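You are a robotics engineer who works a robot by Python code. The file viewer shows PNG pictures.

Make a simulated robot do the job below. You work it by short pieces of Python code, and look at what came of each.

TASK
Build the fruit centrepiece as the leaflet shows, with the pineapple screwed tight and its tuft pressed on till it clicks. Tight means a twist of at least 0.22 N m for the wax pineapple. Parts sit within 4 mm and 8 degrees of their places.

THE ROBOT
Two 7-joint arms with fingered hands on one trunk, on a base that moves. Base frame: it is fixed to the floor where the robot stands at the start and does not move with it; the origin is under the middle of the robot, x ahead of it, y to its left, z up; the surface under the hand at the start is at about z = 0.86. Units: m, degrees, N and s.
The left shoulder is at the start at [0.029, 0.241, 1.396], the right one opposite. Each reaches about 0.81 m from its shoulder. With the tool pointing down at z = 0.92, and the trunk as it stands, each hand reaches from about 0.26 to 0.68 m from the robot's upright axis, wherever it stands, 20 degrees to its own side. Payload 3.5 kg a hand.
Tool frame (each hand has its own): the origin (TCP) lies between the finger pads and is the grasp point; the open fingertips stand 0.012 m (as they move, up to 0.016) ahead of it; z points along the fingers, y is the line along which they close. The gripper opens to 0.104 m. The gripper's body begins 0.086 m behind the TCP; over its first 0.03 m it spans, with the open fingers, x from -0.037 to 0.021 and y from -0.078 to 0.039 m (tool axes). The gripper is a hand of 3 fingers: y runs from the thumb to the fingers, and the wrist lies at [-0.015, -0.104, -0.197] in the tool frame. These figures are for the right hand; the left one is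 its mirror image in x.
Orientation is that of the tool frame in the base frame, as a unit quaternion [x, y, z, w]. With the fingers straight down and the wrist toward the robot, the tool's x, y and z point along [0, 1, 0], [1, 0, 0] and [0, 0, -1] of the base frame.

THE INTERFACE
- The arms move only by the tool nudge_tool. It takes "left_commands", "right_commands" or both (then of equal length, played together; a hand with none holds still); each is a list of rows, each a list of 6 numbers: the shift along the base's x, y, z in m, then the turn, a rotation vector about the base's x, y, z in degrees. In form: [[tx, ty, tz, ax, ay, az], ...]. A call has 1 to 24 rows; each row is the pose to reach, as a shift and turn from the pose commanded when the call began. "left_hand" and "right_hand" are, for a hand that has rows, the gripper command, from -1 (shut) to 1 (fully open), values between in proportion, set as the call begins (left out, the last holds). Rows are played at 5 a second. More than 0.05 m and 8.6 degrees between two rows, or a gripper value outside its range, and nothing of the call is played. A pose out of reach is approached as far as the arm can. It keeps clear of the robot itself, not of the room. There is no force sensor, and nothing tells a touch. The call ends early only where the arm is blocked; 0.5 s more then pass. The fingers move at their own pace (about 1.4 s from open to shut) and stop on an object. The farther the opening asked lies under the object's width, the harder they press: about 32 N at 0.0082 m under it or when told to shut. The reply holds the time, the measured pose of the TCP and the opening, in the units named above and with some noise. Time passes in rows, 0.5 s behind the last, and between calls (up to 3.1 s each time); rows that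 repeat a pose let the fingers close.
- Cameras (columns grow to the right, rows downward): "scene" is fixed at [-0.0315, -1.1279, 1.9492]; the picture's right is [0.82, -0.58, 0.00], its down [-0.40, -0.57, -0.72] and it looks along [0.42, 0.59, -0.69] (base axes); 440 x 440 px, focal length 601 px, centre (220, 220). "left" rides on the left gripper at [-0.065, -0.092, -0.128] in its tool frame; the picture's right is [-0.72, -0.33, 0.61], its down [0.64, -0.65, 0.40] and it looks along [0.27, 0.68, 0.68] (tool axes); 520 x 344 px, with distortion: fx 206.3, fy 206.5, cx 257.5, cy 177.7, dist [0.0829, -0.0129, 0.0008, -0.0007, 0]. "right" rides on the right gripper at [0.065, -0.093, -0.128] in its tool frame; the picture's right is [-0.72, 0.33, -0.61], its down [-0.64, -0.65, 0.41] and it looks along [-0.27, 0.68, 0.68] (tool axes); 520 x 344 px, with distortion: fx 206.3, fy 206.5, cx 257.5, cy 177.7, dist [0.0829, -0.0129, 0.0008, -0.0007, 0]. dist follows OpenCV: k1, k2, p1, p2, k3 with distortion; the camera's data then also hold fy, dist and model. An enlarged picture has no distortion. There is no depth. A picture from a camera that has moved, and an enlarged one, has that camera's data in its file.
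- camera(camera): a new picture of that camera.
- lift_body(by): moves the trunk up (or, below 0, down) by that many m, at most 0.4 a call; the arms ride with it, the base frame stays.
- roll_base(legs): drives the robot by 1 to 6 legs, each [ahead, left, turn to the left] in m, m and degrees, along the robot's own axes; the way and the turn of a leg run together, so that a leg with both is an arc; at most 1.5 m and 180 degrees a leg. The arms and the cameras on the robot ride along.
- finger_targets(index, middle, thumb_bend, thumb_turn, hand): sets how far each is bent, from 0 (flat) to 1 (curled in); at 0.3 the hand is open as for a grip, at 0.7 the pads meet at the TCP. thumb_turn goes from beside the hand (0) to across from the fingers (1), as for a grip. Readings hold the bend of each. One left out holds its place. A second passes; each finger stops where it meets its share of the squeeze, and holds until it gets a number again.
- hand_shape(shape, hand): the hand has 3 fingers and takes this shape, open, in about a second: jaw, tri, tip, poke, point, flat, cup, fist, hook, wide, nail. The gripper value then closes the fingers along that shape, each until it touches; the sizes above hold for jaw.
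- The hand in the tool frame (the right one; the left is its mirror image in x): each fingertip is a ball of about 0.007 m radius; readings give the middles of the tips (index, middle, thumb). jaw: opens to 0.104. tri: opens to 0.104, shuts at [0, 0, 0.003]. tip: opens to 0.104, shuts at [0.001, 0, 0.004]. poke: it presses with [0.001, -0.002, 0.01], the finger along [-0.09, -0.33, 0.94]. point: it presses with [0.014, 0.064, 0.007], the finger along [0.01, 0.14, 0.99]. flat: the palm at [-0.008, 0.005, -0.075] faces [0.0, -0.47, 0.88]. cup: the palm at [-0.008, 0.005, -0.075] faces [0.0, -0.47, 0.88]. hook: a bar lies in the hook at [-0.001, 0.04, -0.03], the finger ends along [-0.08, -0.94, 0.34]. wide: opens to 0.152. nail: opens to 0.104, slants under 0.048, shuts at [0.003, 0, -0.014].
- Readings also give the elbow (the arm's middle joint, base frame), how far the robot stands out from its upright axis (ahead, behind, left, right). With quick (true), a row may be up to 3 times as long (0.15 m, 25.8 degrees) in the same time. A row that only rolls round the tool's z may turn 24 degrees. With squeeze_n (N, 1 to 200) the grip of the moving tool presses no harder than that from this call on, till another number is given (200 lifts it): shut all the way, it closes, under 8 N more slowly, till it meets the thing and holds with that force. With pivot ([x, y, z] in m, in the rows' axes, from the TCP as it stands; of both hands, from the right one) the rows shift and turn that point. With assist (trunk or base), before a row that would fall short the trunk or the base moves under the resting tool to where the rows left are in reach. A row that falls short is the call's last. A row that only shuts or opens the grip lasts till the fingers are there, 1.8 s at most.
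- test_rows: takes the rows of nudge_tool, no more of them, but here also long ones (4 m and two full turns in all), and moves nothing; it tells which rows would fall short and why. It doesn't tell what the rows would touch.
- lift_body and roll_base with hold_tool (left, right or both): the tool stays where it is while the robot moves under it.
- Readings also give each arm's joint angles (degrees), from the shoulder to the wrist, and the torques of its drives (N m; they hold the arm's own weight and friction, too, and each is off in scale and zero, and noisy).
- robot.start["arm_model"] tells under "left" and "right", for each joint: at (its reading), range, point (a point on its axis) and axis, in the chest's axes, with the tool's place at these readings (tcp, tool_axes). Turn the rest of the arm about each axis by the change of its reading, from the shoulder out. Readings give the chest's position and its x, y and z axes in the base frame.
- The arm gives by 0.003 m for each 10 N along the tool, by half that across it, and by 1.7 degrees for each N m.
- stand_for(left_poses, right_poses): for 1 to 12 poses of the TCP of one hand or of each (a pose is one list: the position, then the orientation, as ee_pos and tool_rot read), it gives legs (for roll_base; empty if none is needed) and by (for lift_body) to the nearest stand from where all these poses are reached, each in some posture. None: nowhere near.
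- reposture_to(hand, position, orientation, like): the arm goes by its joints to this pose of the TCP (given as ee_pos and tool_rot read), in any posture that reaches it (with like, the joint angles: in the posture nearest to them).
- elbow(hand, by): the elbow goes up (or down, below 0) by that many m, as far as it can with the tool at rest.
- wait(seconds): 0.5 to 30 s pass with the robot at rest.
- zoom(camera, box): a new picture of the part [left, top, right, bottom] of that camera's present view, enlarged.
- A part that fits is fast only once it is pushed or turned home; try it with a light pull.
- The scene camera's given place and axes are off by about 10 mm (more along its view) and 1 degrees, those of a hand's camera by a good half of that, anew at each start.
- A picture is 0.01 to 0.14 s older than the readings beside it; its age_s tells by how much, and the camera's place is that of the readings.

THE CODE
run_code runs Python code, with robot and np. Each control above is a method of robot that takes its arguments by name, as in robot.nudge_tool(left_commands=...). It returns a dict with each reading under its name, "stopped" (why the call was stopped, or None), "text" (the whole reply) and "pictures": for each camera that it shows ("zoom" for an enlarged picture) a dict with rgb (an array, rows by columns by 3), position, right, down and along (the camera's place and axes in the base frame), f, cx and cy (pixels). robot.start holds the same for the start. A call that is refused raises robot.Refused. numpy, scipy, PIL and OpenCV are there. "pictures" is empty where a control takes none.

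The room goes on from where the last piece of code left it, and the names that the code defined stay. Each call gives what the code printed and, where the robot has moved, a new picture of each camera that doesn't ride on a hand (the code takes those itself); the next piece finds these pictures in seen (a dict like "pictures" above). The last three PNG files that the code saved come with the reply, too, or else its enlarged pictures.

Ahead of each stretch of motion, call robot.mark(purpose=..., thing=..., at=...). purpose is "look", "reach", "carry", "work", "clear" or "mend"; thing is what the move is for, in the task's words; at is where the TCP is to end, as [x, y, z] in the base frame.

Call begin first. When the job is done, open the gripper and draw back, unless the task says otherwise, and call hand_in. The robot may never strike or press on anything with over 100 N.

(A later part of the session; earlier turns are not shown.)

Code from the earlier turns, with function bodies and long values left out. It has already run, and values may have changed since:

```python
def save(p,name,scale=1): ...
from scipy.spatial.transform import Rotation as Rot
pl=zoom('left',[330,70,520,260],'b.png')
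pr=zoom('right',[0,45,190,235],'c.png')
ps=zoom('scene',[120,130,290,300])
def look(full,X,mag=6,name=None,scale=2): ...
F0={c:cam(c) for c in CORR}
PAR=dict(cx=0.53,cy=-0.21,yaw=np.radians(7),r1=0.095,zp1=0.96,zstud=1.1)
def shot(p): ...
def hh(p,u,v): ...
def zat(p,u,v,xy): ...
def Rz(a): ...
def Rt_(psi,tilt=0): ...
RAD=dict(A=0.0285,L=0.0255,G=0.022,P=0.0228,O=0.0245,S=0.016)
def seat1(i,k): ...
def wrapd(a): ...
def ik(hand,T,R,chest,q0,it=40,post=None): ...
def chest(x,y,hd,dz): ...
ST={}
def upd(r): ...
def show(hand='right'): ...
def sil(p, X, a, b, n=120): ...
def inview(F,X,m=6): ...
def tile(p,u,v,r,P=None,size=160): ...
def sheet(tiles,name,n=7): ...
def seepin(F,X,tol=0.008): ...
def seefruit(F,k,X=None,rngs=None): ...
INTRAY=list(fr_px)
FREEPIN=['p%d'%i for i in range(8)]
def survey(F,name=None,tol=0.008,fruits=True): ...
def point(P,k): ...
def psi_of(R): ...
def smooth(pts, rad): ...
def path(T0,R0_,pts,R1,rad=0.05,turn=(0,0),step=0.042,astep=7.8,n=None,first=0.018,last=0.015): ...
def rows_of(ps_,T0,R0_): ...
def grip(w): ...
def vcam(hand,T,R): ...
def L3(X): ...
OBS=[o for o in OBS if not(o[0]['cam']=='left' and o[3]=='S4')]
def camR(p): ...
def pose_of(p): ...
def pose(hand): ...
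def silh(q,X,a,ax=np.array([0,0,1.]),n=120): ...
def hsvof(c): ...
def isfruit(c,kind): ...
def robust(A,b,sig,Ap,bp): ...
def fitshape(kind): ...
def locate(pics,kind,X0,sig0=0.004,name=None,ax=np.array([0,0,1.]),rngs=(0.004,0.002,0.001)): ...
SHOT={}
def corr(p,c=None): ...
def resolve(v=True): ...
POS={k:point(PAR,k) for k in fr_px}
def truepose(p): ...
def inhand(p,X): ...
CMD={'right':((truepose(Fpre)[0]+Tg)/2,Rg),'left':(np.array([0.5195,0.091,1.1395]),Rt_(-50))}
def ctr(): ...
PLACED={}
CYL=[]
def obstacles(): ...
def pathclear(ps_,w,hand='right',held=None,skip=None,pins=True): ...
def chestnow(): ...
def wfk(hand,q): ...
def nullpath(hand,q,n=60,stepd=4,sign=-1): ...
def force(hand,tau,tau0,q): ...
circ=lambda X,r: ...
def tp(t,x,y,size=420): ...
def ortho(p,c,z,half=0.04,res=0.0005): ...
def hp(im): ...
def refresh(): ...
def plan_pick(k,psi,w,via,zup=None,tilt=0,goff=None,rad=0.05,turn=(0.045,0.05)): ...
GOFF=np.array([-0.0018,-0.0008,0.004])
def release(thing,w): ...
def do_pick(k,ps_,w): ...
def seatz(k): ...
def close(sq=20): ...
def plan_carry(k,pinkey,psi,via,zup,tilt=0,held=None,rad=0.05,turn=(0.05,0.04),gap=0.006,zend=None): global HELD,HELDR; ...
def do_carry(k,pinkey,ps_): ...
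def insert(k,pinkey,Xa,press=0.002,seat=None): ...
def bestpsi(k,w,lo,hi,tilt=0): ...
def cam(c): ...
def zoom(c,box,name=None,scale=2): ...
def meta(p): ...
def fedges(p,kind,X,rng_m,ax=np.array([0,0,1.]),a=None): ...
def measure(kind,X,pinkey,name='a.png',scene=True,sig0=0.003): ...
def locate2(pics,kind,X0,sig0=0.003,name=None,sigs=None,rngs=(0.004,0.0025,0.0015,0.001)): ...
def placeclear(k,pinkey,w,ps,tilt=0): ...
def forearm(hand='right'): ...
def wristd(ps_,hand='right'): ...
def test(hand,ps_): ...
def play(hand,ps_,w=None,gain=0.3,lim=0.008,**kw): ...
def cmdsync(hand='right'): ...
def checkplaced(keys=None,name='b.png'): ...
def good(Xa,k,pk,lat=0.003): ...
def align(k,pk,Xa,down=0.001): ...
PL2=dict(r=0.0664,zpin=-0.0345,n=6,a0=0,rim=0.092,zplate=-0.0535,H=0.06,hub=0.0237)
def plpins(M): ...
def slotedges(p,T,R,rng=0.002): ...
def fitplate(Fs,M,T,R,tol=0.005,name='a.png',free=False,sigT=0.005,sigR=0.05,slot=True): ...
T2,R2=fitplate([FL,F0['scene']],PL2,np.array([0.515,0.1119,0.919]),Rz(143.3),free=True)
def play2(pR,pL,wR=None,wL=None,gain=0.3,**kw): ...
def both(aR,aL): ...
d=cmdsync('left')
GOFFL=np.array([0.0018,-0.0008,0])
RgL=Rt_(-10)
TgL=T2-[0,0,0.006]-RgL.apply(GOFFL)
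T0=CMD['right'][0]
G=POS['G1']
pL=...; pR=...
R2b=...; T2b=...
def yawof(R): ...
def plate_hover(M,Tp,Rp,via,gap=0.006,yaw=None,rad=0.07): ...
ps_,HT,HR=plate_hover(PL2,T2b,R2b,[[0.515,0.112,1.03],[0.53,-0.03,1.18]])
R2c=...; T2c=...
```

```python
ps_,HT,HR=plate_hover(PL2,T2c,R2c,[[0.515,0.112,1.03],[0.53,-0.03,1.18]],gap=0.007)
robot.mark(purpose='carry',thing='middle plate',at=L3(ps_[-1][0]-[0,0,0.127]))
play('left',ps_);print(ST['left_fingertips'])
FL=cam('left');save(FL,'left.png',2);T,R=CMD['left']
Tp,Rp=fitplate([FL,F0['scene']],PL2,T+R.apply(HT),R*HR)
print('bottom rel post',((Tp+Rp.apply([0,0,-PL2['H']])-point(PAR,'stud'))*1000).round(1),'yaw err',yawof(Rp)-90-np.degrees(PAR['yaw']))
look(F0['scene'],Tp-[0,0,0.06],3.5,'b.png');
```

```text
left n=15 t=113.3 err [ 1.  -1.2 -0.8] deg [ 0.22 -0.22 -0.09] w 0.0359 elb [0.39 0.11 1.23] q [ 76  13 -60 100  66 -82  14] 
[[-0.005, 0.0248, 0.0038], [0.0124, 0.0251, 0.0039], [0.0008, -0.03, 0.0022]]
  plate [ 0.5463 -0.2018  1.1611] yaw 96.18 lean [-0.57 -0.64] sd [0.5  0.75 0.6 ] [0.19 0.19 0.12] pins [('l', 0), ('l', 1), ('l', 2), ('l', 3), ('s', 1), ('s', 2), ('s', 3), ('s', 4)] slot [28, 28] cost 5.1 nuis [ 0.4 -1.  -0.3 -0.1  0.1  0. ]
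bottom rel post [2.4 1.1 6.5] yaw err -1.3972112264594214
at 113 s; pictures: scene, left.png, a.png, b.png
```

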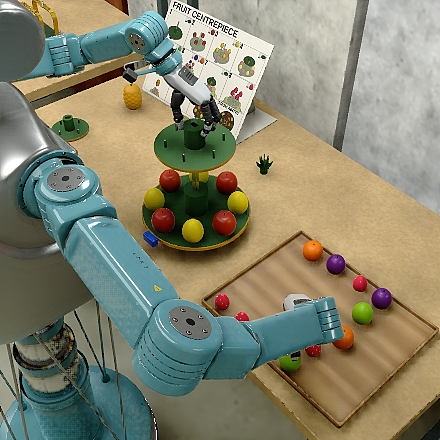

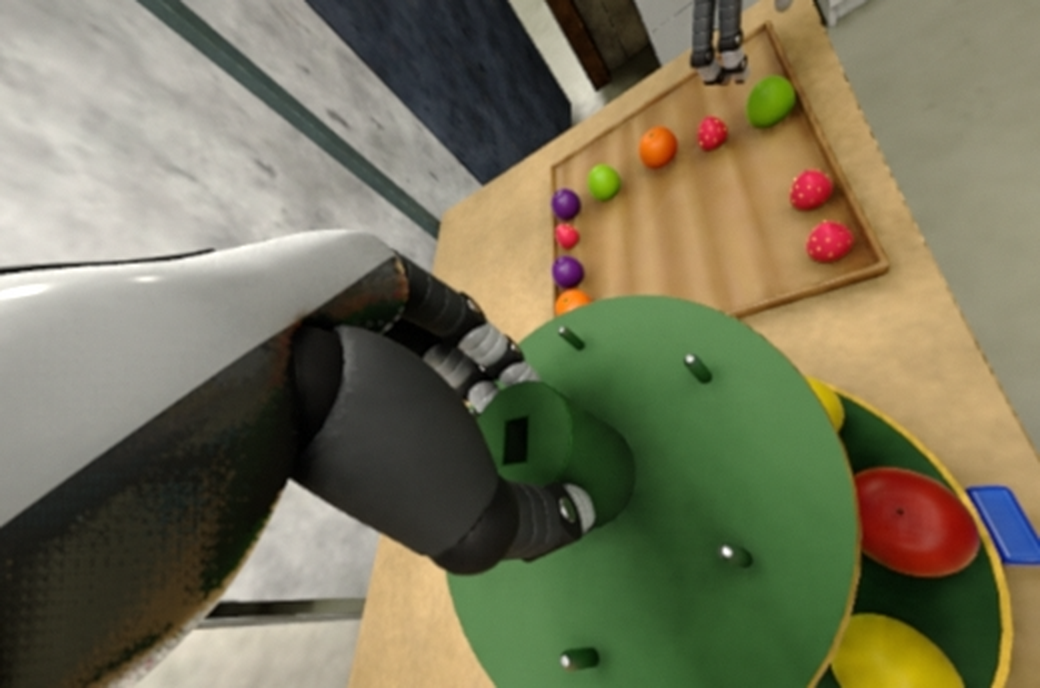

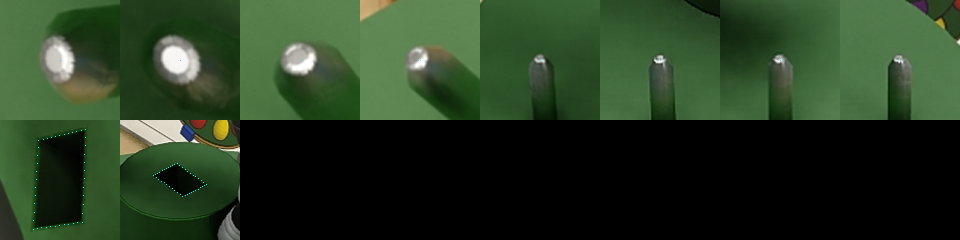

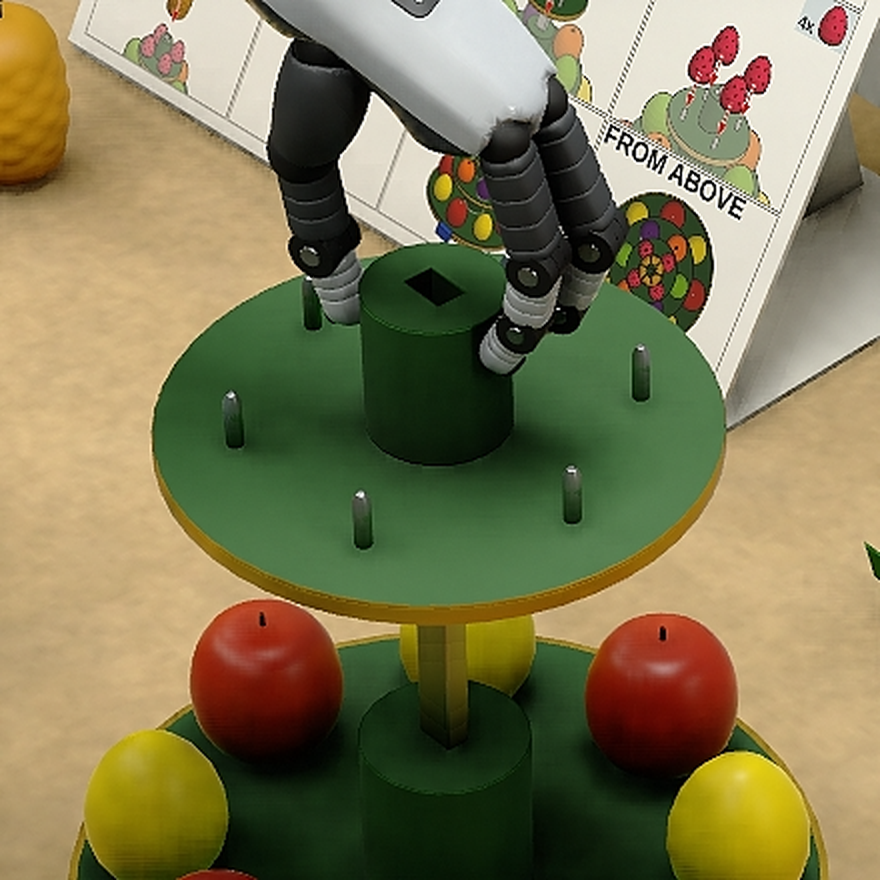

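```python
t=survey(FL,'b.png');resolve()
print((SHOT[shot(FL)][:3]*1000).round(1),np.degrees(SHOT[shot(FL)][3:]).round(2))
Tp,Rp=fitplate([FL,F0['scene']],PL2,Tp,Rp)
def platerr(M,Tp,Rp):
    e=Tp+Rp.apply([0,0,-M['H']])-point(PAR,'stud');print('  bottom rel stud',(e*1000).round(1),'yaw err %.2f'%(wrapd(2*(yawof(Rp)-90-np.degrees(PAR['yaw'])))/2));return e
platerr(PL2,Tp,Rp)
```

```text
left ['S2']
cost 42.67941704924391 n 203
scene [ 0.7  7.3 16.1] [-0.53 -0.18 -0.64] sd [2.  2.2 2.4]
left [-5.7  1.7  9.2] [-0.21  0.3   0.51] sd [0.7 0.7 0.9]
right [ 7.  -3.3 -7.9] [-0.76 -0.05  0.99] sd [0.6 0.6 0.9]
{'cx': (0.5445, 0.0005), 'cy': (-0.2022, 0.0004), 'yaw': (0.1322, 0.0015), 'r1': (0.102, 0.0001), 'zp1': (0.9289, 0.0009), 'zstud': (1.0945, 0.0008), 'zA': (0.8895, 0.0012), 'zL': (0.8893, 0.0013), 'zG': (0.888, 0.6949), 'zP': (0.8836, 0.0017), 'zO': (0.8824, 0.0015), 'zS': (0.8773, 0.0015)}
worst mm [('left', 'fleft0', 1.2), ('right', 'fright1', 1.2), ('right', 'O1', 1.0), ('left', 'fleft1', 1.0), ('scene', 'fscene0', 0.8), ('scene', 'S1', 0.8)] median 0.12
[ 0.  -0.1 -0.1] [ 0.02  0.01 -0.01]
  plate [ 0.5463 -0.2019  1.1611] yaw 96.19 lean [-0.57 -0.62] sd [0.5  0.75 0.6 ] [0.19 0.18 0.12] pins [('l', 0), ('l', 1), ('l', 2), ('l', 3), ('s', 1), ('s', 2), ('s', 3), ('s', 4)] slot [27, 28] cost 4.8 nuis [ 0.3 -1.1 -0.2 -0.1  0.1  0. ]
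  bottom rel stud [2.4 0.9 6.6] yaw err -1.39
at 113 s; pictures: b.png, a.png
```

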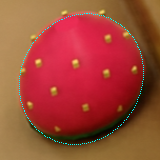

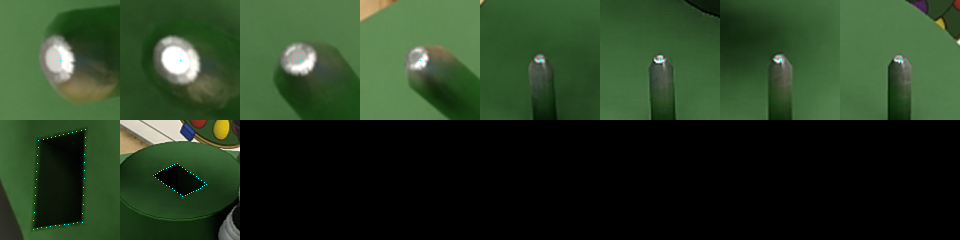

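```python
def plate_rows(Tp,Rp,dzs,yaw=None):
    T,R=CMD['left'];y=np.degrees(PAR['yaw'])+90;y=yawof(Rp)+wrapd(2*(y-yawof(Rp)))/2;Rd=Rz(y);dR=Rd*Rp.inv()
    return [(np.r_[ctr(),Tp[2]-dz]+dR.apply(T-Tp),dR*R) for dz in dzs],Rd
def plate_step(M,Tp,Rp,dzs):
    ps_,Rd=plate_rows(Tp,Rp,dzs);tau0=ST['left_joint torques'];play('left',ps_,gain=0);print('  force',force('left',ST['left_joint torques'],tau0,ST['left_joint angles']),ST['left_fingertips'])
    FL=cam('left');Tn,Rn=fitplate([FL,F0['scene']],M,np.r_[ctr(),Tp[2]-dzs[-1]],Rd);platerr(M,Tn,Rn);return Tn,Rn
Tp,Rp=plate_step(PL2,Tp,Rp,[0.002,0.007,0.012])
```

```text
left n=3 t=114.3 err [-0.1 -0.7  0.5] deg [ 0.07 -0.34 -0.14] w 0.0359 elb [0.38 0.12 1.22] q [ 75  13 -61 100  65 -81  15] 
  force [-0.  -0.8  0.2] [[-0.005, 0.0248, 0.0038], [0.0124, 0.0251, 0.0039], [0.0008, -0.03, 0.0022]]
  plate [ 0.5443 -0.2034  1.1503] yaw 97.39 lean [-0.11 -0.12] sd [0.42 0.55 0.52] [0.2  0.19 0.13] pins [('l', 0), ('l', 1), ('l', 2), ('l', 3), ('s', 1), ('s', 2), ('s', 3), ('s', 4)] slot [26, 28] cost 5.1 nuis [ 0.1 -0.2  0.3 -0.   0.  -0.1]
  bottom rel stud [-0.1 -1.1 -4.3] yaw err -0.19
at 114 s; pictures: scene, a.png
```

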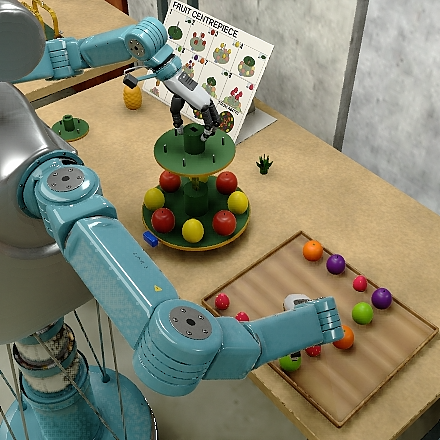

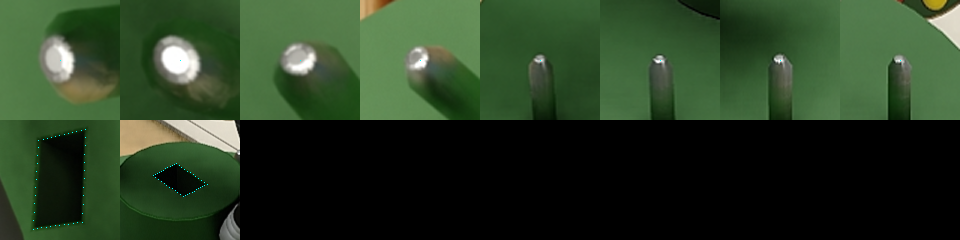

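```python
Tp,Rp=plate_step(PL2,Tp,Rp,[0.002,0.005,0.009,0.013])
```

```text
left n=4 t=115.5 err [ 0.7  0.4 -1.4] deg [ 0.01 -0.27  0.29] w 0.0359 elb [0.38 0.12 1.21] q [ 73  14 -61 101  64 -80  15] 
  force [1.4 0.6 0.8] [[-0.005, 0.0248, 0.0038], [0.0124, 0.0251, 0.0039], [0.0008, -0.03, 0.0022]]
  plate [ 0.5452 -0.201   1.1365] yaw 97.82 lean [0.38 0.43] sd [0.43 0.55 0.52] [0.19 0.19 0.13] pins [('l', 0), ('l', 1), ('l', 2), ('l', 3), ('s', 1), ('s', 2), ('s', 3), ('s', 4)] slot [28, 28] cost 5.4 nuis [ 0.3 -0.2  0.2 -0.   0.  -0. ]
  bottom rel stud [  0.3   0.8 -18. ] yaw err 0.25
at 116 s; pictures: scene, a.png
```

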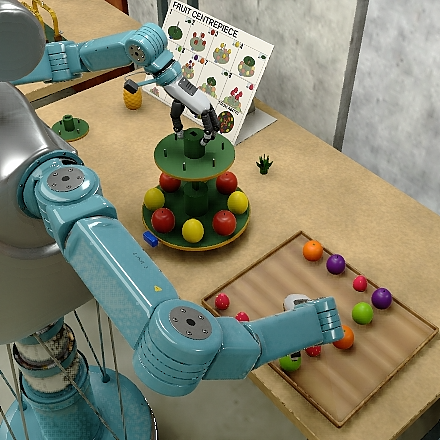

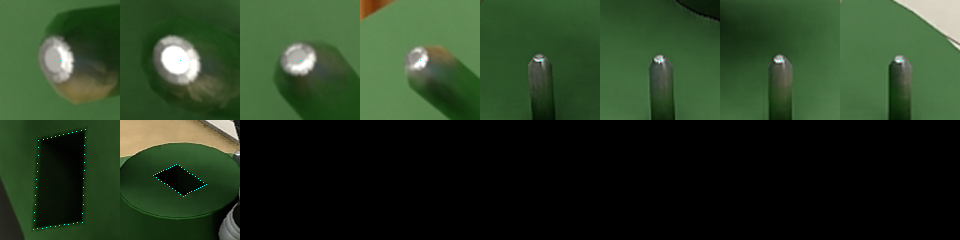

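```python
print('hub1 top',zat(*hh(ps,392,305),ctr()),zat(*hh(pr,438,280),ctr()),zat(*hh(pl,739,303),ctr()))
Tp,Rp=plate_step(PL2,Tp,Rp,[0.006,0.018,0.034,0.05,0.066,0.08,0.09,0.097,0.102,0.105])
look(F0['scene'],Tp,4,'b.png');
```

```text
hub1 top (np.float64(0.97486314072161), np.float64(0.00022270988134642095)) (np.float64(0.9752492142946448), np.float64(0.0015338371986080796)) (np.float64(0.9736990512883904), np.float64(0.0017694859426594302))
left n=10 t=117.7 err [1.8 0.6 3.2] deg [-0.1  -0.51 -0.19] w 0.0354 elb [0.36 0.13 1.16] q [ 62  16 -67  99  54 -69  11] 
  force [0.5 2.5 7.8] [[-0.0054, 0.0247, 0.0042], [0.0111, 0.025, 0.0035], [-0.0003, -0.0301, 0.0027]]
  plate [ 0.5443 -0.2022  1.0355] yaw 97.06 lean [ 0.08 -0.05] sd [0.5  0.63 0.62] [0.22 0.2  0.13] pins [('l', 0), ('l', 1), ('l', 2), ('l', 3), ('s', 1), ('s', 2), ('s', 3), ('s', 4)] slot [14, 17] cost 7.2 nuis [ 0.7 -0.5  0.3 -0.1  0.1 -0. ]
  bottom rel stud [-3.000e-01  1.000e-01 -1.191e+02] yaw err -0.51
at 118 s; pictures: scene, a.png, b.png
```

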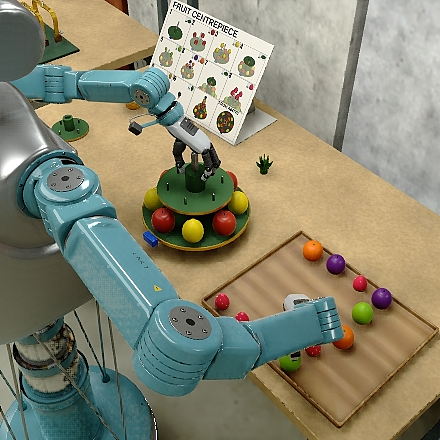

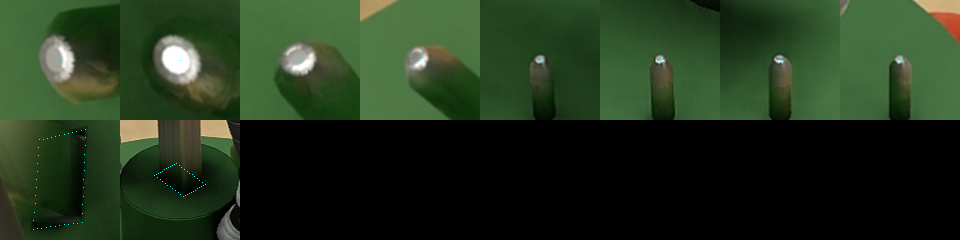

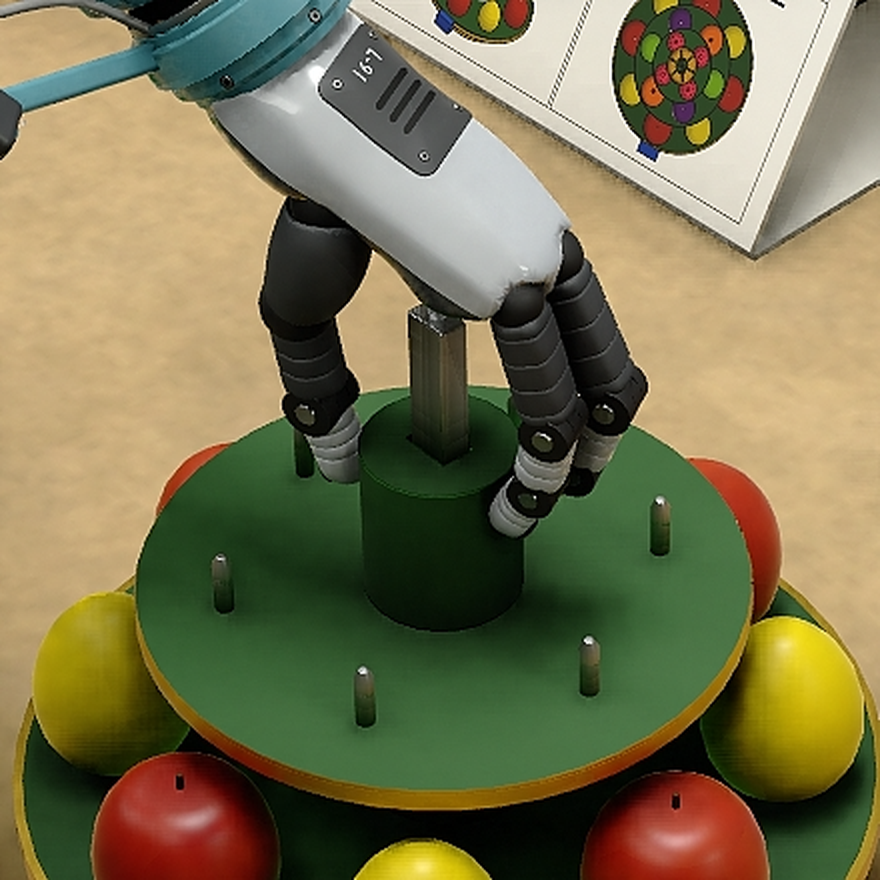

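```python
PAR.update(c2x=Tp[0],c2y=Tp[1],yaw2=np.radians(yawof(Rp)),r2=PL2['r'],zp2=Tp[2]+PL2['zpin'])
_point2=point
def point(P,k):
    if k[0]=='q' and len(k)==2:
        a=P['yaw2']+int(k[1])*np.pi/3;return np.array([P['c2x']+P['r2']*np.cos(a),P['c2y']+P['r2']*np.sin(a),P['zp2']])
    if k[0]=='r' and len(k)==2:
        a=P['yaw3']+np.pi/4+int(k[1])*np.pi/2;return np.array([P['c3x']+P['r3']*np.cos(a),P['c3y']+P['r3']*np.sin(a),P['zp3']])
    return _point2(P,k)
FREEPIN[:]=['q%d'%i for i in range(6)];CYL+=[(ctr(),0.093,0.97,0.9835),(ctr(),0.024,0.97,1.036)]
robot.mark(purpose='clear',thing='middle plate',at=[0.52,0.09,1.14]);play('left',[CMD['left']],w=0.07,gain=0)
T0=CMD['left'][0];refresh();RgR=Rt_(55);TgR=POS['G1']-RgR.apply(GOFF)
pR,pL=both((([TgR],RgR),dict()),(([[T0[0],T0[1],1.16],[0.52,0.09,1.14]],Rt_(-50)),dict(turn=(0.1,0),first=0.025,rad=0.04)))
print(len(pL),pathclear(pL,0.07,'left'),pathclear(pR,0.061))
if test('right',pR) and test('left',pL):
    play2(pR,pL)
    FL=cam('left');LEFTREF={k:FL[k] for k in('position','right','down','along')};save(FL,'left.png',2)
    t=survey(FL,tol=0.005)+survey(F0['scene'],tol=0.004,fruits=False);sheet(t,'b.png');resolve()
    FR=cam('right');p=look(FR,POS['G1'],3);res=locate([p],'G',POS['G1'],0.0015,name='a.png');print(((res[0]-POS['G1'])*1000).round(1),res[1],inhand(p,res[0])*1000)
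```

```text
left n=1 t=119.1 err [ 1.1 -0.4  0.4] deg [ 0.19 -0.29 -0.2 ] w 0.0702 elb [0.36 0.12 1.16] q [ 62  16 -68  99  54 -69  11] 
G [22.04  0.68  3.88  5.49  2.5 ] n 205 mad 0.094 {'G1': [-0.3, 0.1, -2.1], 'G2': [0.0, 0.1, -2.1]}
P [21.91 -1.11  5.17  4.28 -3.13] n 325 mad 0.174 {'P1': [-0.3, -0.0, 0.0], 'P2': [-0.3, -0.2, 0.0]}
O [23.65  0.07  5.72 -2.61  0.22] n 311 mad 0.19 {'O1': [-0.3, -0.3, 0.0], 'O2': [-0.4, -0.2, 0.0]}
S [16.04 -2.19  5.   11.45  2.4 ] n 647 mad 0.161 {'S1': [0.1, 0.2, 0.0], 'S2': [0.0, 0.4, 0.0], 'S3': [-0.0, -0.3, 0.0], 'S4': [-1.4, -0.7, 0.0]}
12 [8, 15, 23, 38, 48, 53, 76, 109, 145, 175, 194, 208] [47, 43, 38, 32, 26, 19, 13, 9, 7, 5, 4, 4]
right n=12 t=121.9 err [-1.  -0.7  0.4] deg [ 0.11 -0.03  0.09] w 0.0613 elb [ 0.22 -0.74  1.28] q [  93   92 -135   89  149  -33  -97]
left n=12 t=121.9 err [-0.7  0.2  0.3] deg [-0.28 -0.23 -0.23] w 0.0706 elb [0.23 0.3  1.23] q [ 62  57 -42 108  90 -78 -16]
left ['q0', 'q1', 'q2', 'q4', 'q5', 'P2', 'S4']
scene ['q0', 'q1', 'q2', 'q3', 'q4', 'q5']
cost 44.2311655383149 n 216
scene [ 0.9  7.5 16.5] [-0.52 -0.19 -0.65] sd [1.9 2.1 2.3]
left [-5.7  1.7  9.3] [-0.23  0.3   0.51] sd [0.7 0.7 0.9]
right [ 7.  -3.3 -8. ] [-0.76 -0.05  0.98] sd [0.6 0.6 0.9]
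{'cx': (0.5445, 0.0005), 'cy': (-0.2022, 0.0004), 'yaw': (0.1323, 0.0014), 'r1': (0.102, 0.0001), 'zp1': (0.9289, 0.0008), 'zstud': (1.0946, 0.0008), 'zA': (0.8896, 0.0012), 'zL': (0.8895, 0.0013), 'zG': (0.8881, 0.6948), 'zP': (0.8839, 0.0015), 'zO': (0.8825, 0.0015), 'zS': (0.878, 0.0014), 'c2x': (0.5446, 0.0006), 'c2y': (-0.2015, 0.0007), 'yaw2': (1.6942, 0.0027), 'r2': (0.0661, 0.0002), 'zp2': (1.0022, 0.001)}
worst mm [('left', 'S4', 3.4), ('left', 'fleft0', 1.2), ('right', 'fright1', 1.2), ('left', 'fleft1', 1.0), ('right', 'O1', 1.0), ('left', 'S2', 0.9)] median 0.12
[-0.5  0.6 -1. ] [41] [-3.15811364  1.44649538  4.21633637]
at 122 s; pictures: scene, left.png, b.png, a.png
```

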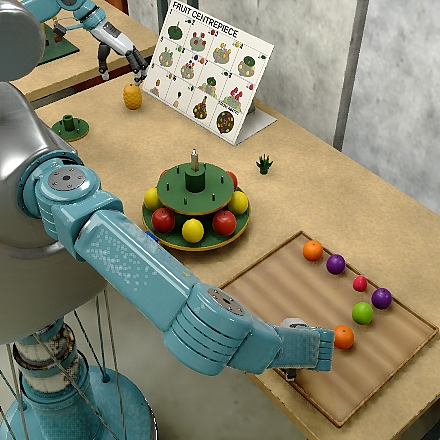

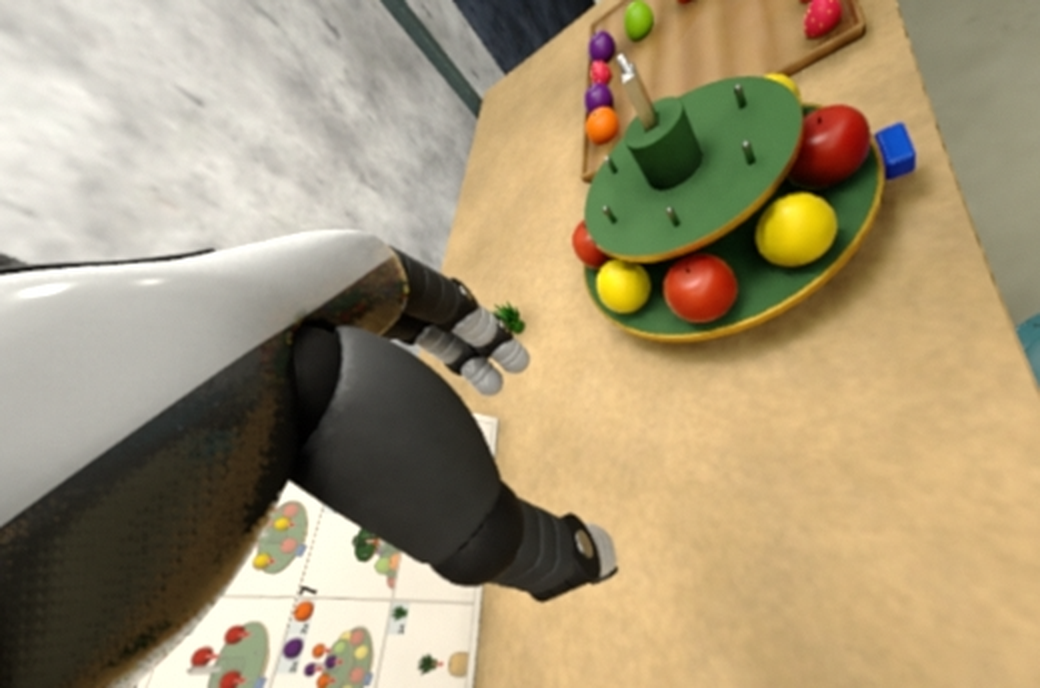

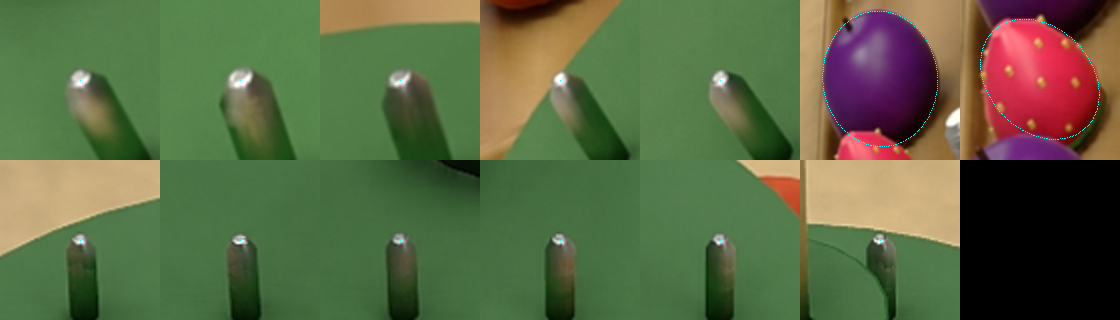

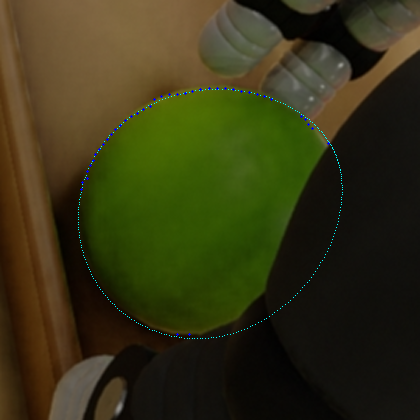

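```python
OBS=[o for o in OBS if not(o[0]['cam']=='left' and o[3] in('S4','S2'))];resolve(False)
PLAN={'q0':'G1','q3':'G2','q5':'P1','q2':'P2','q4':'O1','q1':'O2'}
psis=np.arange(-70,141,10);print('       ',' '.join('%3d'%a for a in psis))
sv=dict(PLACED)
def withp(keys):
    PLACED.clear();PLACED.update(sv)
    for pk in keys: PLACED[pk]=(PLAN[pk],point(PAR,pk)+[0,0,seatz(PLAN[pk])])
for pk,keys in [('q0',[]),('q3',[]),('q5',['q0','q3']),('q5',['q0','q3','q4']),('q4',['q0','q3']),('q4',['q0','q3','q5']),('q1',['q0','q3']),('q1',['q0','q3','q2']),('q2',['q0','q3']),('q2',['q0','q3','q1'])]:
    withp(keys);k=PLAN[pk];print(pk,k,len(keys),' '.join('%3d'%a for a in placeclear(k,pk,2*RAD[k[0]]+0.009,psis)))
withp([])
for k in ('P1','P2','O1','O2'): bestpsi(k,0.06,-50,60)
```

```text
-70 -60 -50 -40 -30 -20 -10   0  10  20  30  40  50  60  70  80  90 100 110 120 130 140
q0 G1 0 -15 -13  -8   0   8  11  11  11  11  11  11  11  11   8   2  -2  -6  -7  -6  -2   2   9
q3 G2 0  -7  -3   2   8  11  11  11  11  11  11  11  11   3  -4 -11 -15 -15 -14 -15 -14  -9   0
q5 P1 2   9   9   9   4   1   0   1   4   2  -2  -6  -8  -6  -2   2   8   9   9   9   4  -1  -5
q5 P1 3  -6  -4   0   4   1   0   1   4   2  -2  -6  -8  -6  -2   2   3   0   0   0   3  -1  -5
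q4 O1 2   8   8   1  -4  -8  -9  -8  -4   1   3   0  -1   0   3   8   8   8   8   3  -5 -12 -16
q4 O1 3   0   3   1  -4  -8  -9  -8  -4   1   3   0  -1   0   3  -2  -6  -7  -6  -7  -5 -12 -16
q1 O2 2   3  -5 -12 -16 -17 -15 -17 -14  -8  -7  -8  -7  -8  -5   0   6   8   8   8   8   1  -4
q1 O2 3  -7  -5 -12 -16 -17 -15 -17 -14  -8  -7  -8  -7  -8  -5   0   3   0   0   0   3   1  -4
q2 P2 2   9   4  -1  -5  -6  -5  -6  -5 -12 -16 -16 -14 -17 -14  -8  -1   7   9   9   9   9   4
q2 P2 3   0   3  -1  -5  -6  -5  -6  -5 -12 -16 -16 -14 -17 -14  -8  -5  -6  -5  -6  -4   0   4
P1 [(-50, 0), (-45, 2), (-40, 5), (-35, 8), (-30, 11), (-25, 14), (-20, 17), (-15, 20), (-10, 24), (-5, 27), (0, 30), (5, 33), (10, 36), (15, 33), (20, 30), (25, 27), (30, 24), (35, 20), (40, 17), (45, 14), (50, 10), (55, 7), (60, 3)]
P2 [(-50, 9), (-45, 12), (-40, 15), (-35, 15), (-30, 12), (-25, 9), (-20, 6), (-15, 3), (-10, 1), (-5, 0), (0, -2), (5, -3), (10, -3), (15, -2), (20, -1), (25, 0), (30, 2), (35, 4), (40, 7), (45, 10), (50, 10), (55, 7), (60, 4)]
O1 [(-50, -7), (-45, -4), (-40, -1), (-35, 1), (-30, 5), (-25, 8), (-20, 12), (-15, 15), (-10, 19), (-5, 22), (0, 25), (5, 29), (10, 32), (15, 35), (20, 38), (25, 37), (30, 34), (35, 31), (40, 28), (45, 25), (50, 21), (55, 18), (60, 15)]
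O2 [(-50, 18), (-45, 15), (-40, 13), (-35, 10), (-30, 8), (-25, 6), (-20, 5), (-15, 3), (-10, 0), (-5, -1), (0, -2), (5, -2), (10, -2), (15, -1), (20, -2), (25, -3), (30, -2), (35, -1), (40, 1), (45, 3), (50, 7), (55, 10), (60, 14)]
at 122 s; pictures: none, as the robot has not moved
```

```python
ps_=plan_carry('G1','q0',30,[[0.535,-0.42,1.04],[0.47,-0.26,1.06],[0.47,-0.16,1.06]],0.97,zend=1.055,rad=0.05);print(wristd(ps_).round(3))
if test('right',ps_):
    close(15);Xa,pics,FR,FL=do_carry('G1','q0',ps_);print('forearm',forearm())
```

```text
carry G1 rows 18 clear [18, 29, 49, 73, 92, 93, 105, 114, 92, 68, 54, 38, 19, 8, 14, 22, 18, 4]
[0.446 0.432 0.407 0.38  0.357 0.337 0.322 0.311 0.296 0.277 0.261 0.253
 0.259 0.278 0.311 0.348 0.373 0.378]
right n=1 t=123.4 err [-0.7 -0.6  0.1] deg [ 0.08 -0.02  0.06] w 0.0391 elb [ 0.22 -0.74  1.28] q [  93   92 -135   89  149  -33  -98] 
  tips [[0.0058, 0.0252, 0.0042], [-0.0119, 0.0263, 0.0042], [0.0003, -0.0269, 0.0025]]
right n=18 t=127.5 err [0.7 0.9 1. ] deg [ 0.   -0.    0.16] w 0.036 elb [ 0.47 -0.48  1.26] q [ 85  20 -95 111  44 -74  76] 
  tips [[0.0057, 0.0238, 0.0045], [-0.0119, 0.0263, 0.0042], [0.0015, -0.027, 0.0029]]
  rel pin mm [ 1.1 -1.5 23. ] edges [41, 90, 16] mad 0.14 sd [0.31 0.35 0.37] nuis [-0.3, 0.0, -0.1, 0.0, 0.0, 0.0, 0.0, -0.0, -0.0, 0.0, -0.1, 0.0] inhand [-4.2 -0.9  7.8] lm ['lq1', 'lq2', 'lq4', 'rq1']
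forearm 111
at 128 s; pictures: scene, a.png
```

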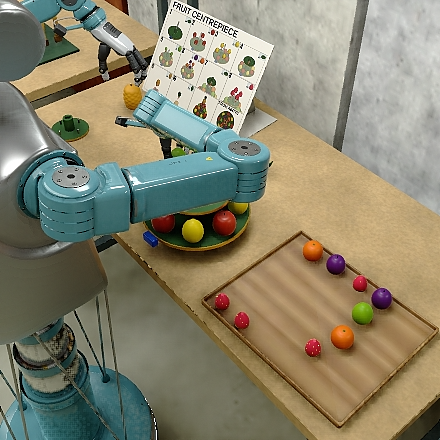

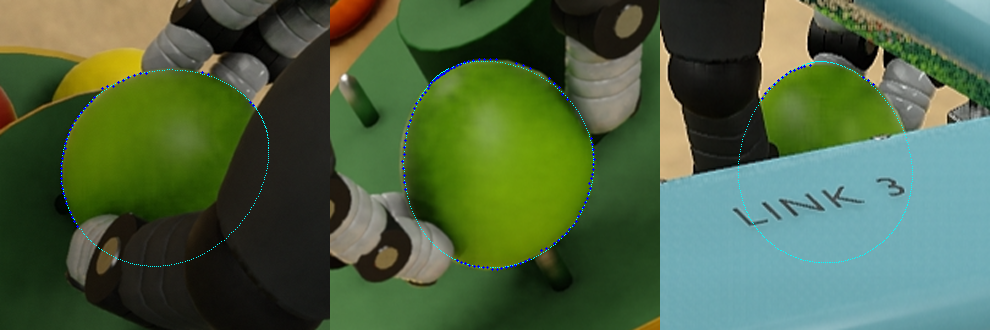

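```python
ok=insert('G1','q0',Xa,seat=-0.0003,press=0.0025)
```

```text
right n=5 t=128.9 err [0.1 0.3 0.5] deg [ 0.   -0.    0.11] w 0.0356 elb [ 0.47 -0.48  1.24] q [ 82  20 -96 109  40 -73  77] 
  force [-0.1 -0.8  0.8] tips [[0.0057, 0.0238, 0.0045], [-0.0119, 0.0263, 0.0042], [0.0007, -0.0273, 0.0033]]
  rel pin mm [ 0.5 -0.5 -1.9] edges [42, 83, 17] mad 0.10 sd [0.31 0.34 0.38] nuis [0.1, 0.4, 0.0, -0.0, -0.0, 0.0, 0.1, -0.1, -0.1, 0.0, 0.1, -0.0] inhand [-4.9 -1.   6.7] lm ['lq1', 'lq2', 'rq1']
  seat err [ 0.3 -0.7 -1.4] True
at 129 s; pictures: scene, a.png
```

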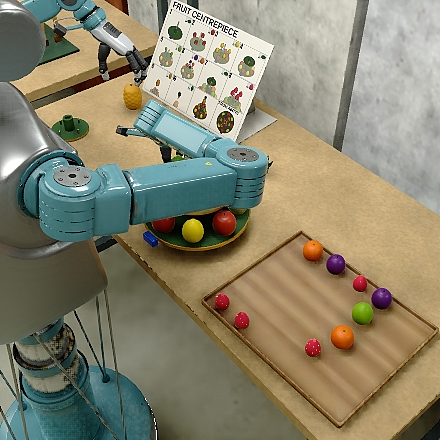

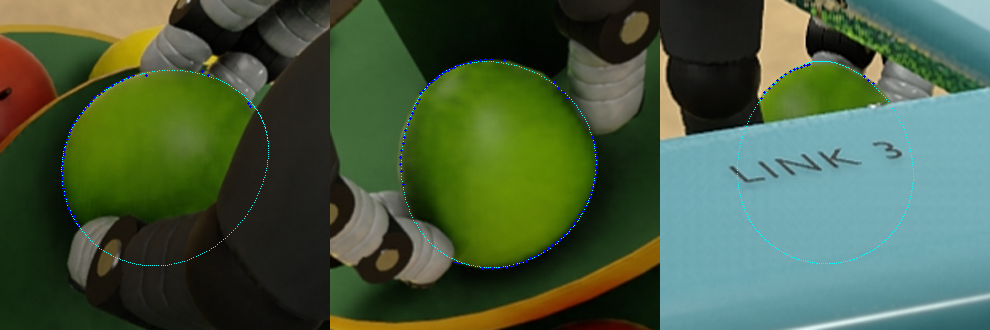

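```python
def pressmore(k,pk,dz,X):
    T,R=CMD['right'];tau0=ST['right_joint torques'];play('right',[(T-[0,0,dz],R)],gain=0);f=force('right',ST['right_joint torques'],tau0,ST['right_joint angles']);print('  force',f)
    X=measure(k[0],X,pk,sig0=0.002)[0];return X,f
X,f=pressmore('G1','q0',0.0025,point(PAR,'q0')+[0,0,-0.003])
```

```text
right n=1 t=129.5 err [0.8 1.  3. ] deg [ 0.14 -0.21  0.05] w 0.0358 elb [ 0.47 -0.48  1.24] q [ 82  20 -96 109  39 -73  77] 
  force [0.5 0.5 3.7]
  rel pin mm [ 0.7 -0.2 -2.7] edges [42, 86, 15] mad 0.11 sd [0.31 0.34 0.38] nuis [0.1, 0.4, 0.1, -0.0, -0.0, 0.0, 0.0, -0.1, -0.1, 0.0, 0.1, -0.0] inhand [-4.7 -0.7  5. ] lm ['lq1', 'lq2', 'rq1']
at 129 s; pictures: scene, a.png
```

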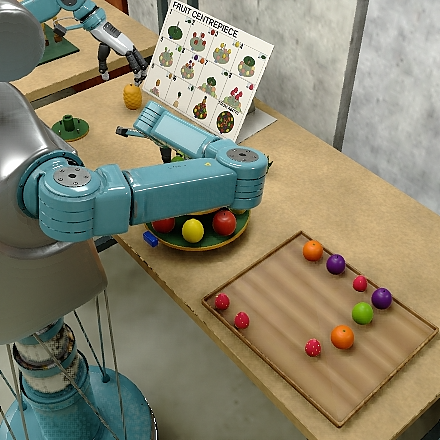

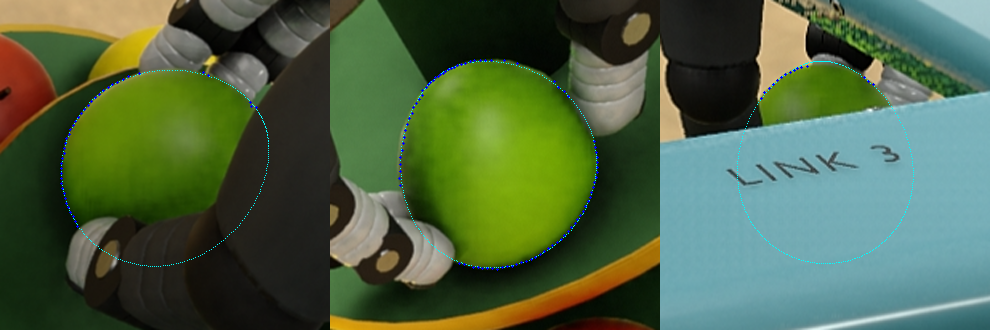

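```python
SEAT={'G':-0.0025}
_seatz=seatz
def seatz(k): return SEAT.get(k[0],_seatz(k)-0.001)
PLACED['q0']=('G1',point(PAR,'q0')+[0,0,-0.0025])
FL=cam('left');pics=[look(F0['scene'],POS['G2'],6),look(FL,POS['G2'],6)]
res=locate2(pics,'G',POS['G2'],0.004,name='b.png');print(res[0],POS['G2'],res[1:])
POS['G2']=res[0]
release('lime',0.055)
ps_=plan_pick('G2',-45,0.06,[[0.475,-0.17,1.06],[0.48,-0.27,1.055],[0.55,-0.4,1.02]],zup=1.06,rad=0.05,turn=(0.15,0.05));print(test('right',ps_),wristd(ps_).round(3))
```

```text
[ 0.67270116 -0.65855687  0.88514072] [ 0.67215312 -0.65897608  0.88584577] ([107, 0], np.float64(0.16088766168360058), array([1.87591401, 1.2875023 , 2.7586579 ]), [0.0, 0.0, -0.0, 0.0, 0.0, 0.0, -0.0, 0.0])
right n=1 t=130.6 err [ 0.3 -0.5  0.8] deg [ 0.1  -0.06  0.11] w 0.0533 elb [ 0.47 -0.47  1.24] q [ 81  20 -97 109  39 -72  77] 
pick G2 rows 20 clear [4, 4, 13, 20, 3, -4, 8, 36, 45, 64, 86, 113, 108, 98, 85, 61, 47, 26, 8, 4]
True [0.385 0.38  0.362 0.323 0.288 0.266 0.256 0.258 0.268 0.281 0.297 0.316
 0.338 0.362 0.389 0.418 0.449 0.475 0.488 0.495]
at 131 s; pictures: scene, b.png
```

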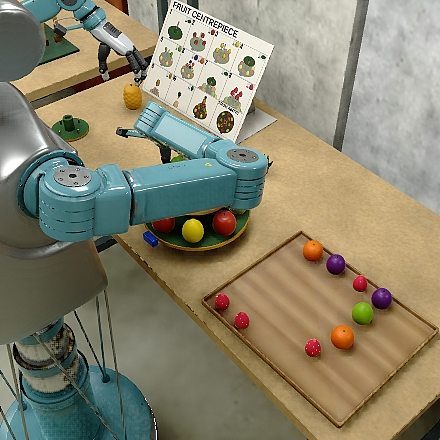

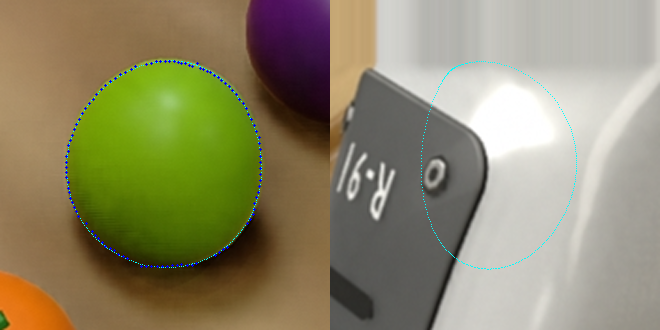

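```python
d=POS['G2']-corr(F0['scene'])['position'];POS['G2']=POS['G2']+d*(0.883-POS['G2'][2])/d[2];print(POS['G2'])
GOFF=np.array([-0.0018,-0.0008,0.0045])
ps_=plan_pick('G2',-45,0.06,[[0.455,-0.15,1.06],[0.465,-0.26,1.05],[0.56,-0.39,1.01]],zup=1.06,rad=0.05,turn=(0.05,0.2));print(wristd(ps_).round(3))
if test('right',ps_) and min(pathclear(ps_,0.06)[3:-3])>9:
    p=do_pick('G2',ps_,0.06)
    ps_=plan_carry('G2','q3',-10,[[0.61,-0.45,1.04]],0.97,zend=1.05,rad=0.05);print(test('right',ps_),wristd(ps_).round(3))
```

```text
[ 0.67413155 -0.65760698  0.883     ]
pick G2 rows 21 clear [4, 4, 12, 19, 23, 10, 12, 31, 35, 45, 63, 75, 93, 104, 95, 80, 59, 48, 26, 8, 4]
[0.385 0.38  0.364 0.332 0.298 0.275 0.261 0.26  0.271 0.286 0.304 0.321
 0.338 0.359 0.383 0.404 0.428 0.455 0.478 0.489 0.497]
right n=20 t=135.1 err [-1.1  1.9  0.1] deg [-0.15  0.06  0.03] w 0.0597 elb [ 0.36 -0.67  1.23] q [ 69  61 -98  75  41 -54  95] 
  pre-grasp: located-POS [-0.2  0.3  0.1] [75] inhand(cam frame) [-0.6  1.6  4.4] rel CMD [-2.  -0.2  4.5]
carry G2 rows 14 clear [12, 20, 40, 69, 96, 101, 114, 122, 104, 78, 49, 26, 13, 0]
True [0.487 0.475 0.452 0.425 0.4   0.378 0.358 0.343 0.332 0.325 0.323 0.326
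 0.332 0.336]
at 135 s; pictures: scene, a.png
```

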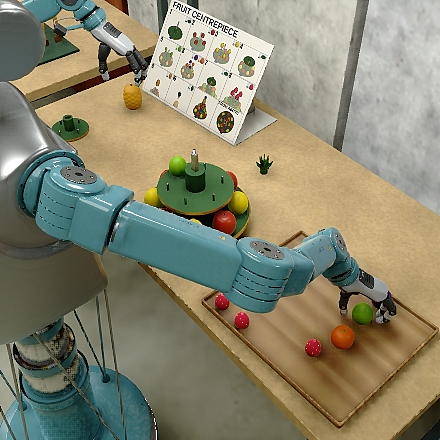

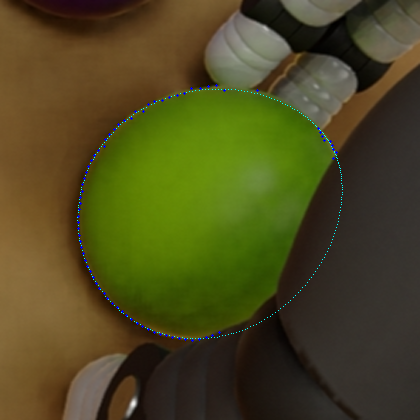

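```python
close(15);Xa,pics,FR,FL=do_carry('G2','q3',ps_)
if good(Xa,'G2','q3') and insert('G2','q3',Xa,press=0.0025): release('lime',0.058)
```

```text
right n=1 t=136.7 err [-0.6  1.2 -0.1] deg [-0.1   0.04  0.02] w 0.0361 elb [ 0.36 -0.67  1.23] q [ 69  60 -98  75  41 -54  95] 
  tips [[0.0053, 0.0246, 0.004], [-0.0114, 0.0235, 0.004], [-0.0002, -0.0282, 0.004]]
right n=14 t=140.0 err [-1.6 -0.4 -0.6] deg [ 0.19  0.31 -0.39] w 0.0358 elb [ 0.46 -0.54  1.26] q [ 83  32 -95 121  42 -97 107] 
  tips [[0.007, 0.0253, 0.004], [-0.0114, 0.0235, 0.004], [-0.0002, -0.0282, 0.004]]
  rel pin mm [-2.1  0.8 22.3] edges [52, 32, 0] mad 0.22 sd [0.49 0.84 0.67] nuis [0.1, 0.2, -0.1, -0.0, -0.0, 0.0, 0.0, 0.0, 0.0, -0.0, -0.3, 0.0] inhand [-1.2 -1.9  4.6] lm ['lq1', 'lq2', 'lq4', 'lq5', 'rq1', 'rq2', 'rq5']
right n=5 t=141.5 err [ 0.8 -0.8  1.2] deg [ 0.21  0.13 -0.27] w 0.0364 elb [ 0.45 -0.54  1.24] q [ 81  32 -96 119  39 -95 107] 
  force [-0.8 -1.1  6.2] tips [[0.0073, 0.0245, 0.004], [-0.0114, 0.0235, 0.004], [-0.0002, -0.0282, 0.004]]
  rel pin mm [ 0.4  0.2 -2.2] edges [50, 26, 0] mad 0.16 sd [0.46 0.78 0.68] nuis [-0.1, 0.1, -0.1, 0.0, -0.0, 0.0, 0.0, -0.0, -0.0, 0.0, -0.2, 0.0] inhand [-0.9 -1.4  1.8] lm ['lq1', 'lq2', 'lq4', 'lq5', 'rq1', 'rq2', 'rq5']
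  seat err [0.6 0.3 0.2] True
right n=1 t=142.8 err [ 0.5 -0.2 -0.4] deg [ 0.05  0.14 -0.11] w 0.0564 elb [ 0.45 -0.54  1.24] q [ 80  32 -97 119  39 -94 107]
at 143 s; pictures: scene, a.png
```

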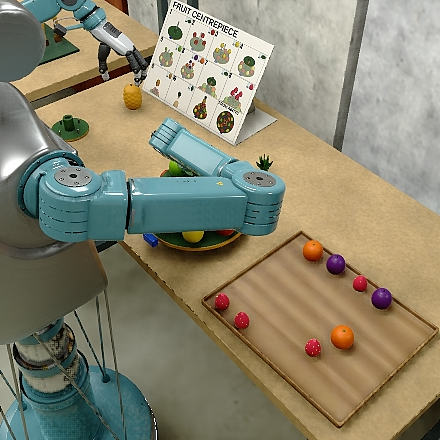

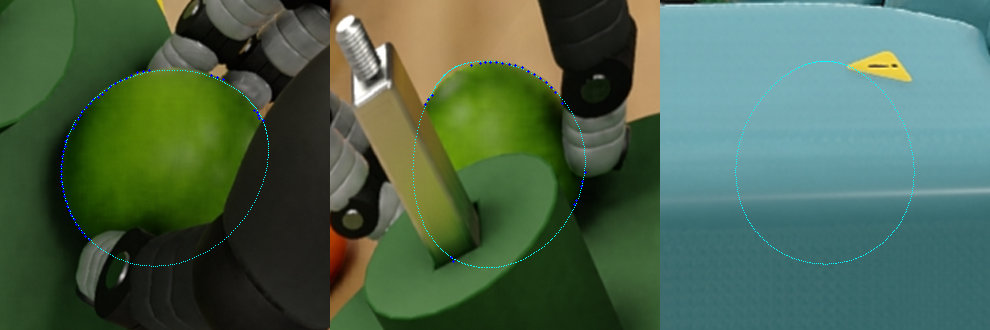

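```python
def refresh():
    for k in INTRAY: POS[k]=point(PAR,k)
    for kind in RAD:
        if kind!='G' and any(k[0]==kind for k in INTRAY): fitshape(kind)
refresh();GOFF=np.array([-0.0018,-0.0008,0.004])
ps_=plan_pick('O1',30,0.062,[[0.6,-0.35,1.045]],zup=1.06,rad=0.05);print(wristd(ps_).round(3))
if test('right',ps_) and min(pathclear(ps_,0.062)[3:-3])>9:
    p=do_pick('O1',ps_,0.062)
    ps_=plan_carry('O1','q4',80,[[0.65,-0.32,1.055]],0.98,zend=1.055,rad=0.05,gap=0.007)
    if test('right',ps_):
        close(15);Xa,pics,FR,FL=do_carry('O1','q4',ps_)
```

```text
P [21.89 -1.7   5.27  4.35 -3.33] n 326 mad 0.174 {'P1': [0.1, 0.1, 0.0], 'P2': [0.2, -0.0, 0.0]}
O [23.64  0.1   5.63 -2.71  0.43] n 314 mad 0.173 {'O1': [-0.2, -0.2, 0.0], 'O2': [-0.4, -0.2, 0.0]}
S [16.03 -2.47  4.87 11.66  2.62] n 647 mad 0.164 {'S1': [0.1, 0.2, 0.0], 'S2': [0.1, 0.4, 0.0], 'S3': [0.1, -0.2, 0.0], 'S4': [-1.2, -0.6, 0.0]}
pick O1 rows 12 clear [4, 4, 10, 21, 38, 64, 88, 76, 52, 24, 7, 3]
[0.344 0.339 0.332 0.329 0.339 0.361 0.391 0.426 0.462 0.49  0.501 0.508]
right n=11 t=145.6 err [ 0.1 -1.7  0.2] deg [-0.06 -0.1  -0.1 ] w 0.0606 elb [ 0.4  -0.62  1.22] q [  73   49 -101   70   84  -23    2] 
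  pre-grasp: located-POS [ 1.   0.  -0.4] [51] inhand(cam frame) [-0.3  2.2  4.9] rel CMD [-1.4 -0.6  4.1]
carry O1 rows 11 clear [16, 21, 40, 75, 106, 88, 66, 48, 28, 13, 0]
right n=1 t=146.9 err [ 0.7 -1.7  0. ] deg [-0.14 -0.01  0.03] w 0.0419 elb [ 0.4  -0.62  1.22] q [  73   49 -102   70   84  -24    2] 
  tips [[0.0055, 0.0286, 0.0037], [-0.0113, 0.027, 0.0042], [-0.0004, -0.0303, 0.0033]]
right n=11 t=149.6 err [ 1.3 -0.6  1.5] deg [0.12 0.1  0.02] w 0.0387 elb [ 0.45 -0.56  1.27] q [ 86  37 -94  91  99 -47 -24] 
  tips [[0.0066, 0.0274, 0.0037], [-0.0111, 0.0259, 0.0039], [0.0008, -0.0288, 0.0034]]
  rel pin mm [-0.7 -0.7 25.1] edges [51, 29, 12] mad 0.14 sd [0.39 0.51 0.52] nuis [0.3, 0.4, 0.0, -0.1, -0.1, 0.0, -0.0, -0.0, -0.0, -0.0, 0.1, -0.0] inhand [-0.3 -1.2  2.9] lm ['lq1', 'lq2', 'lq5', 'rq1', 'rq2', 'rq5']
at 150 s; pictures: scene, a.png
```

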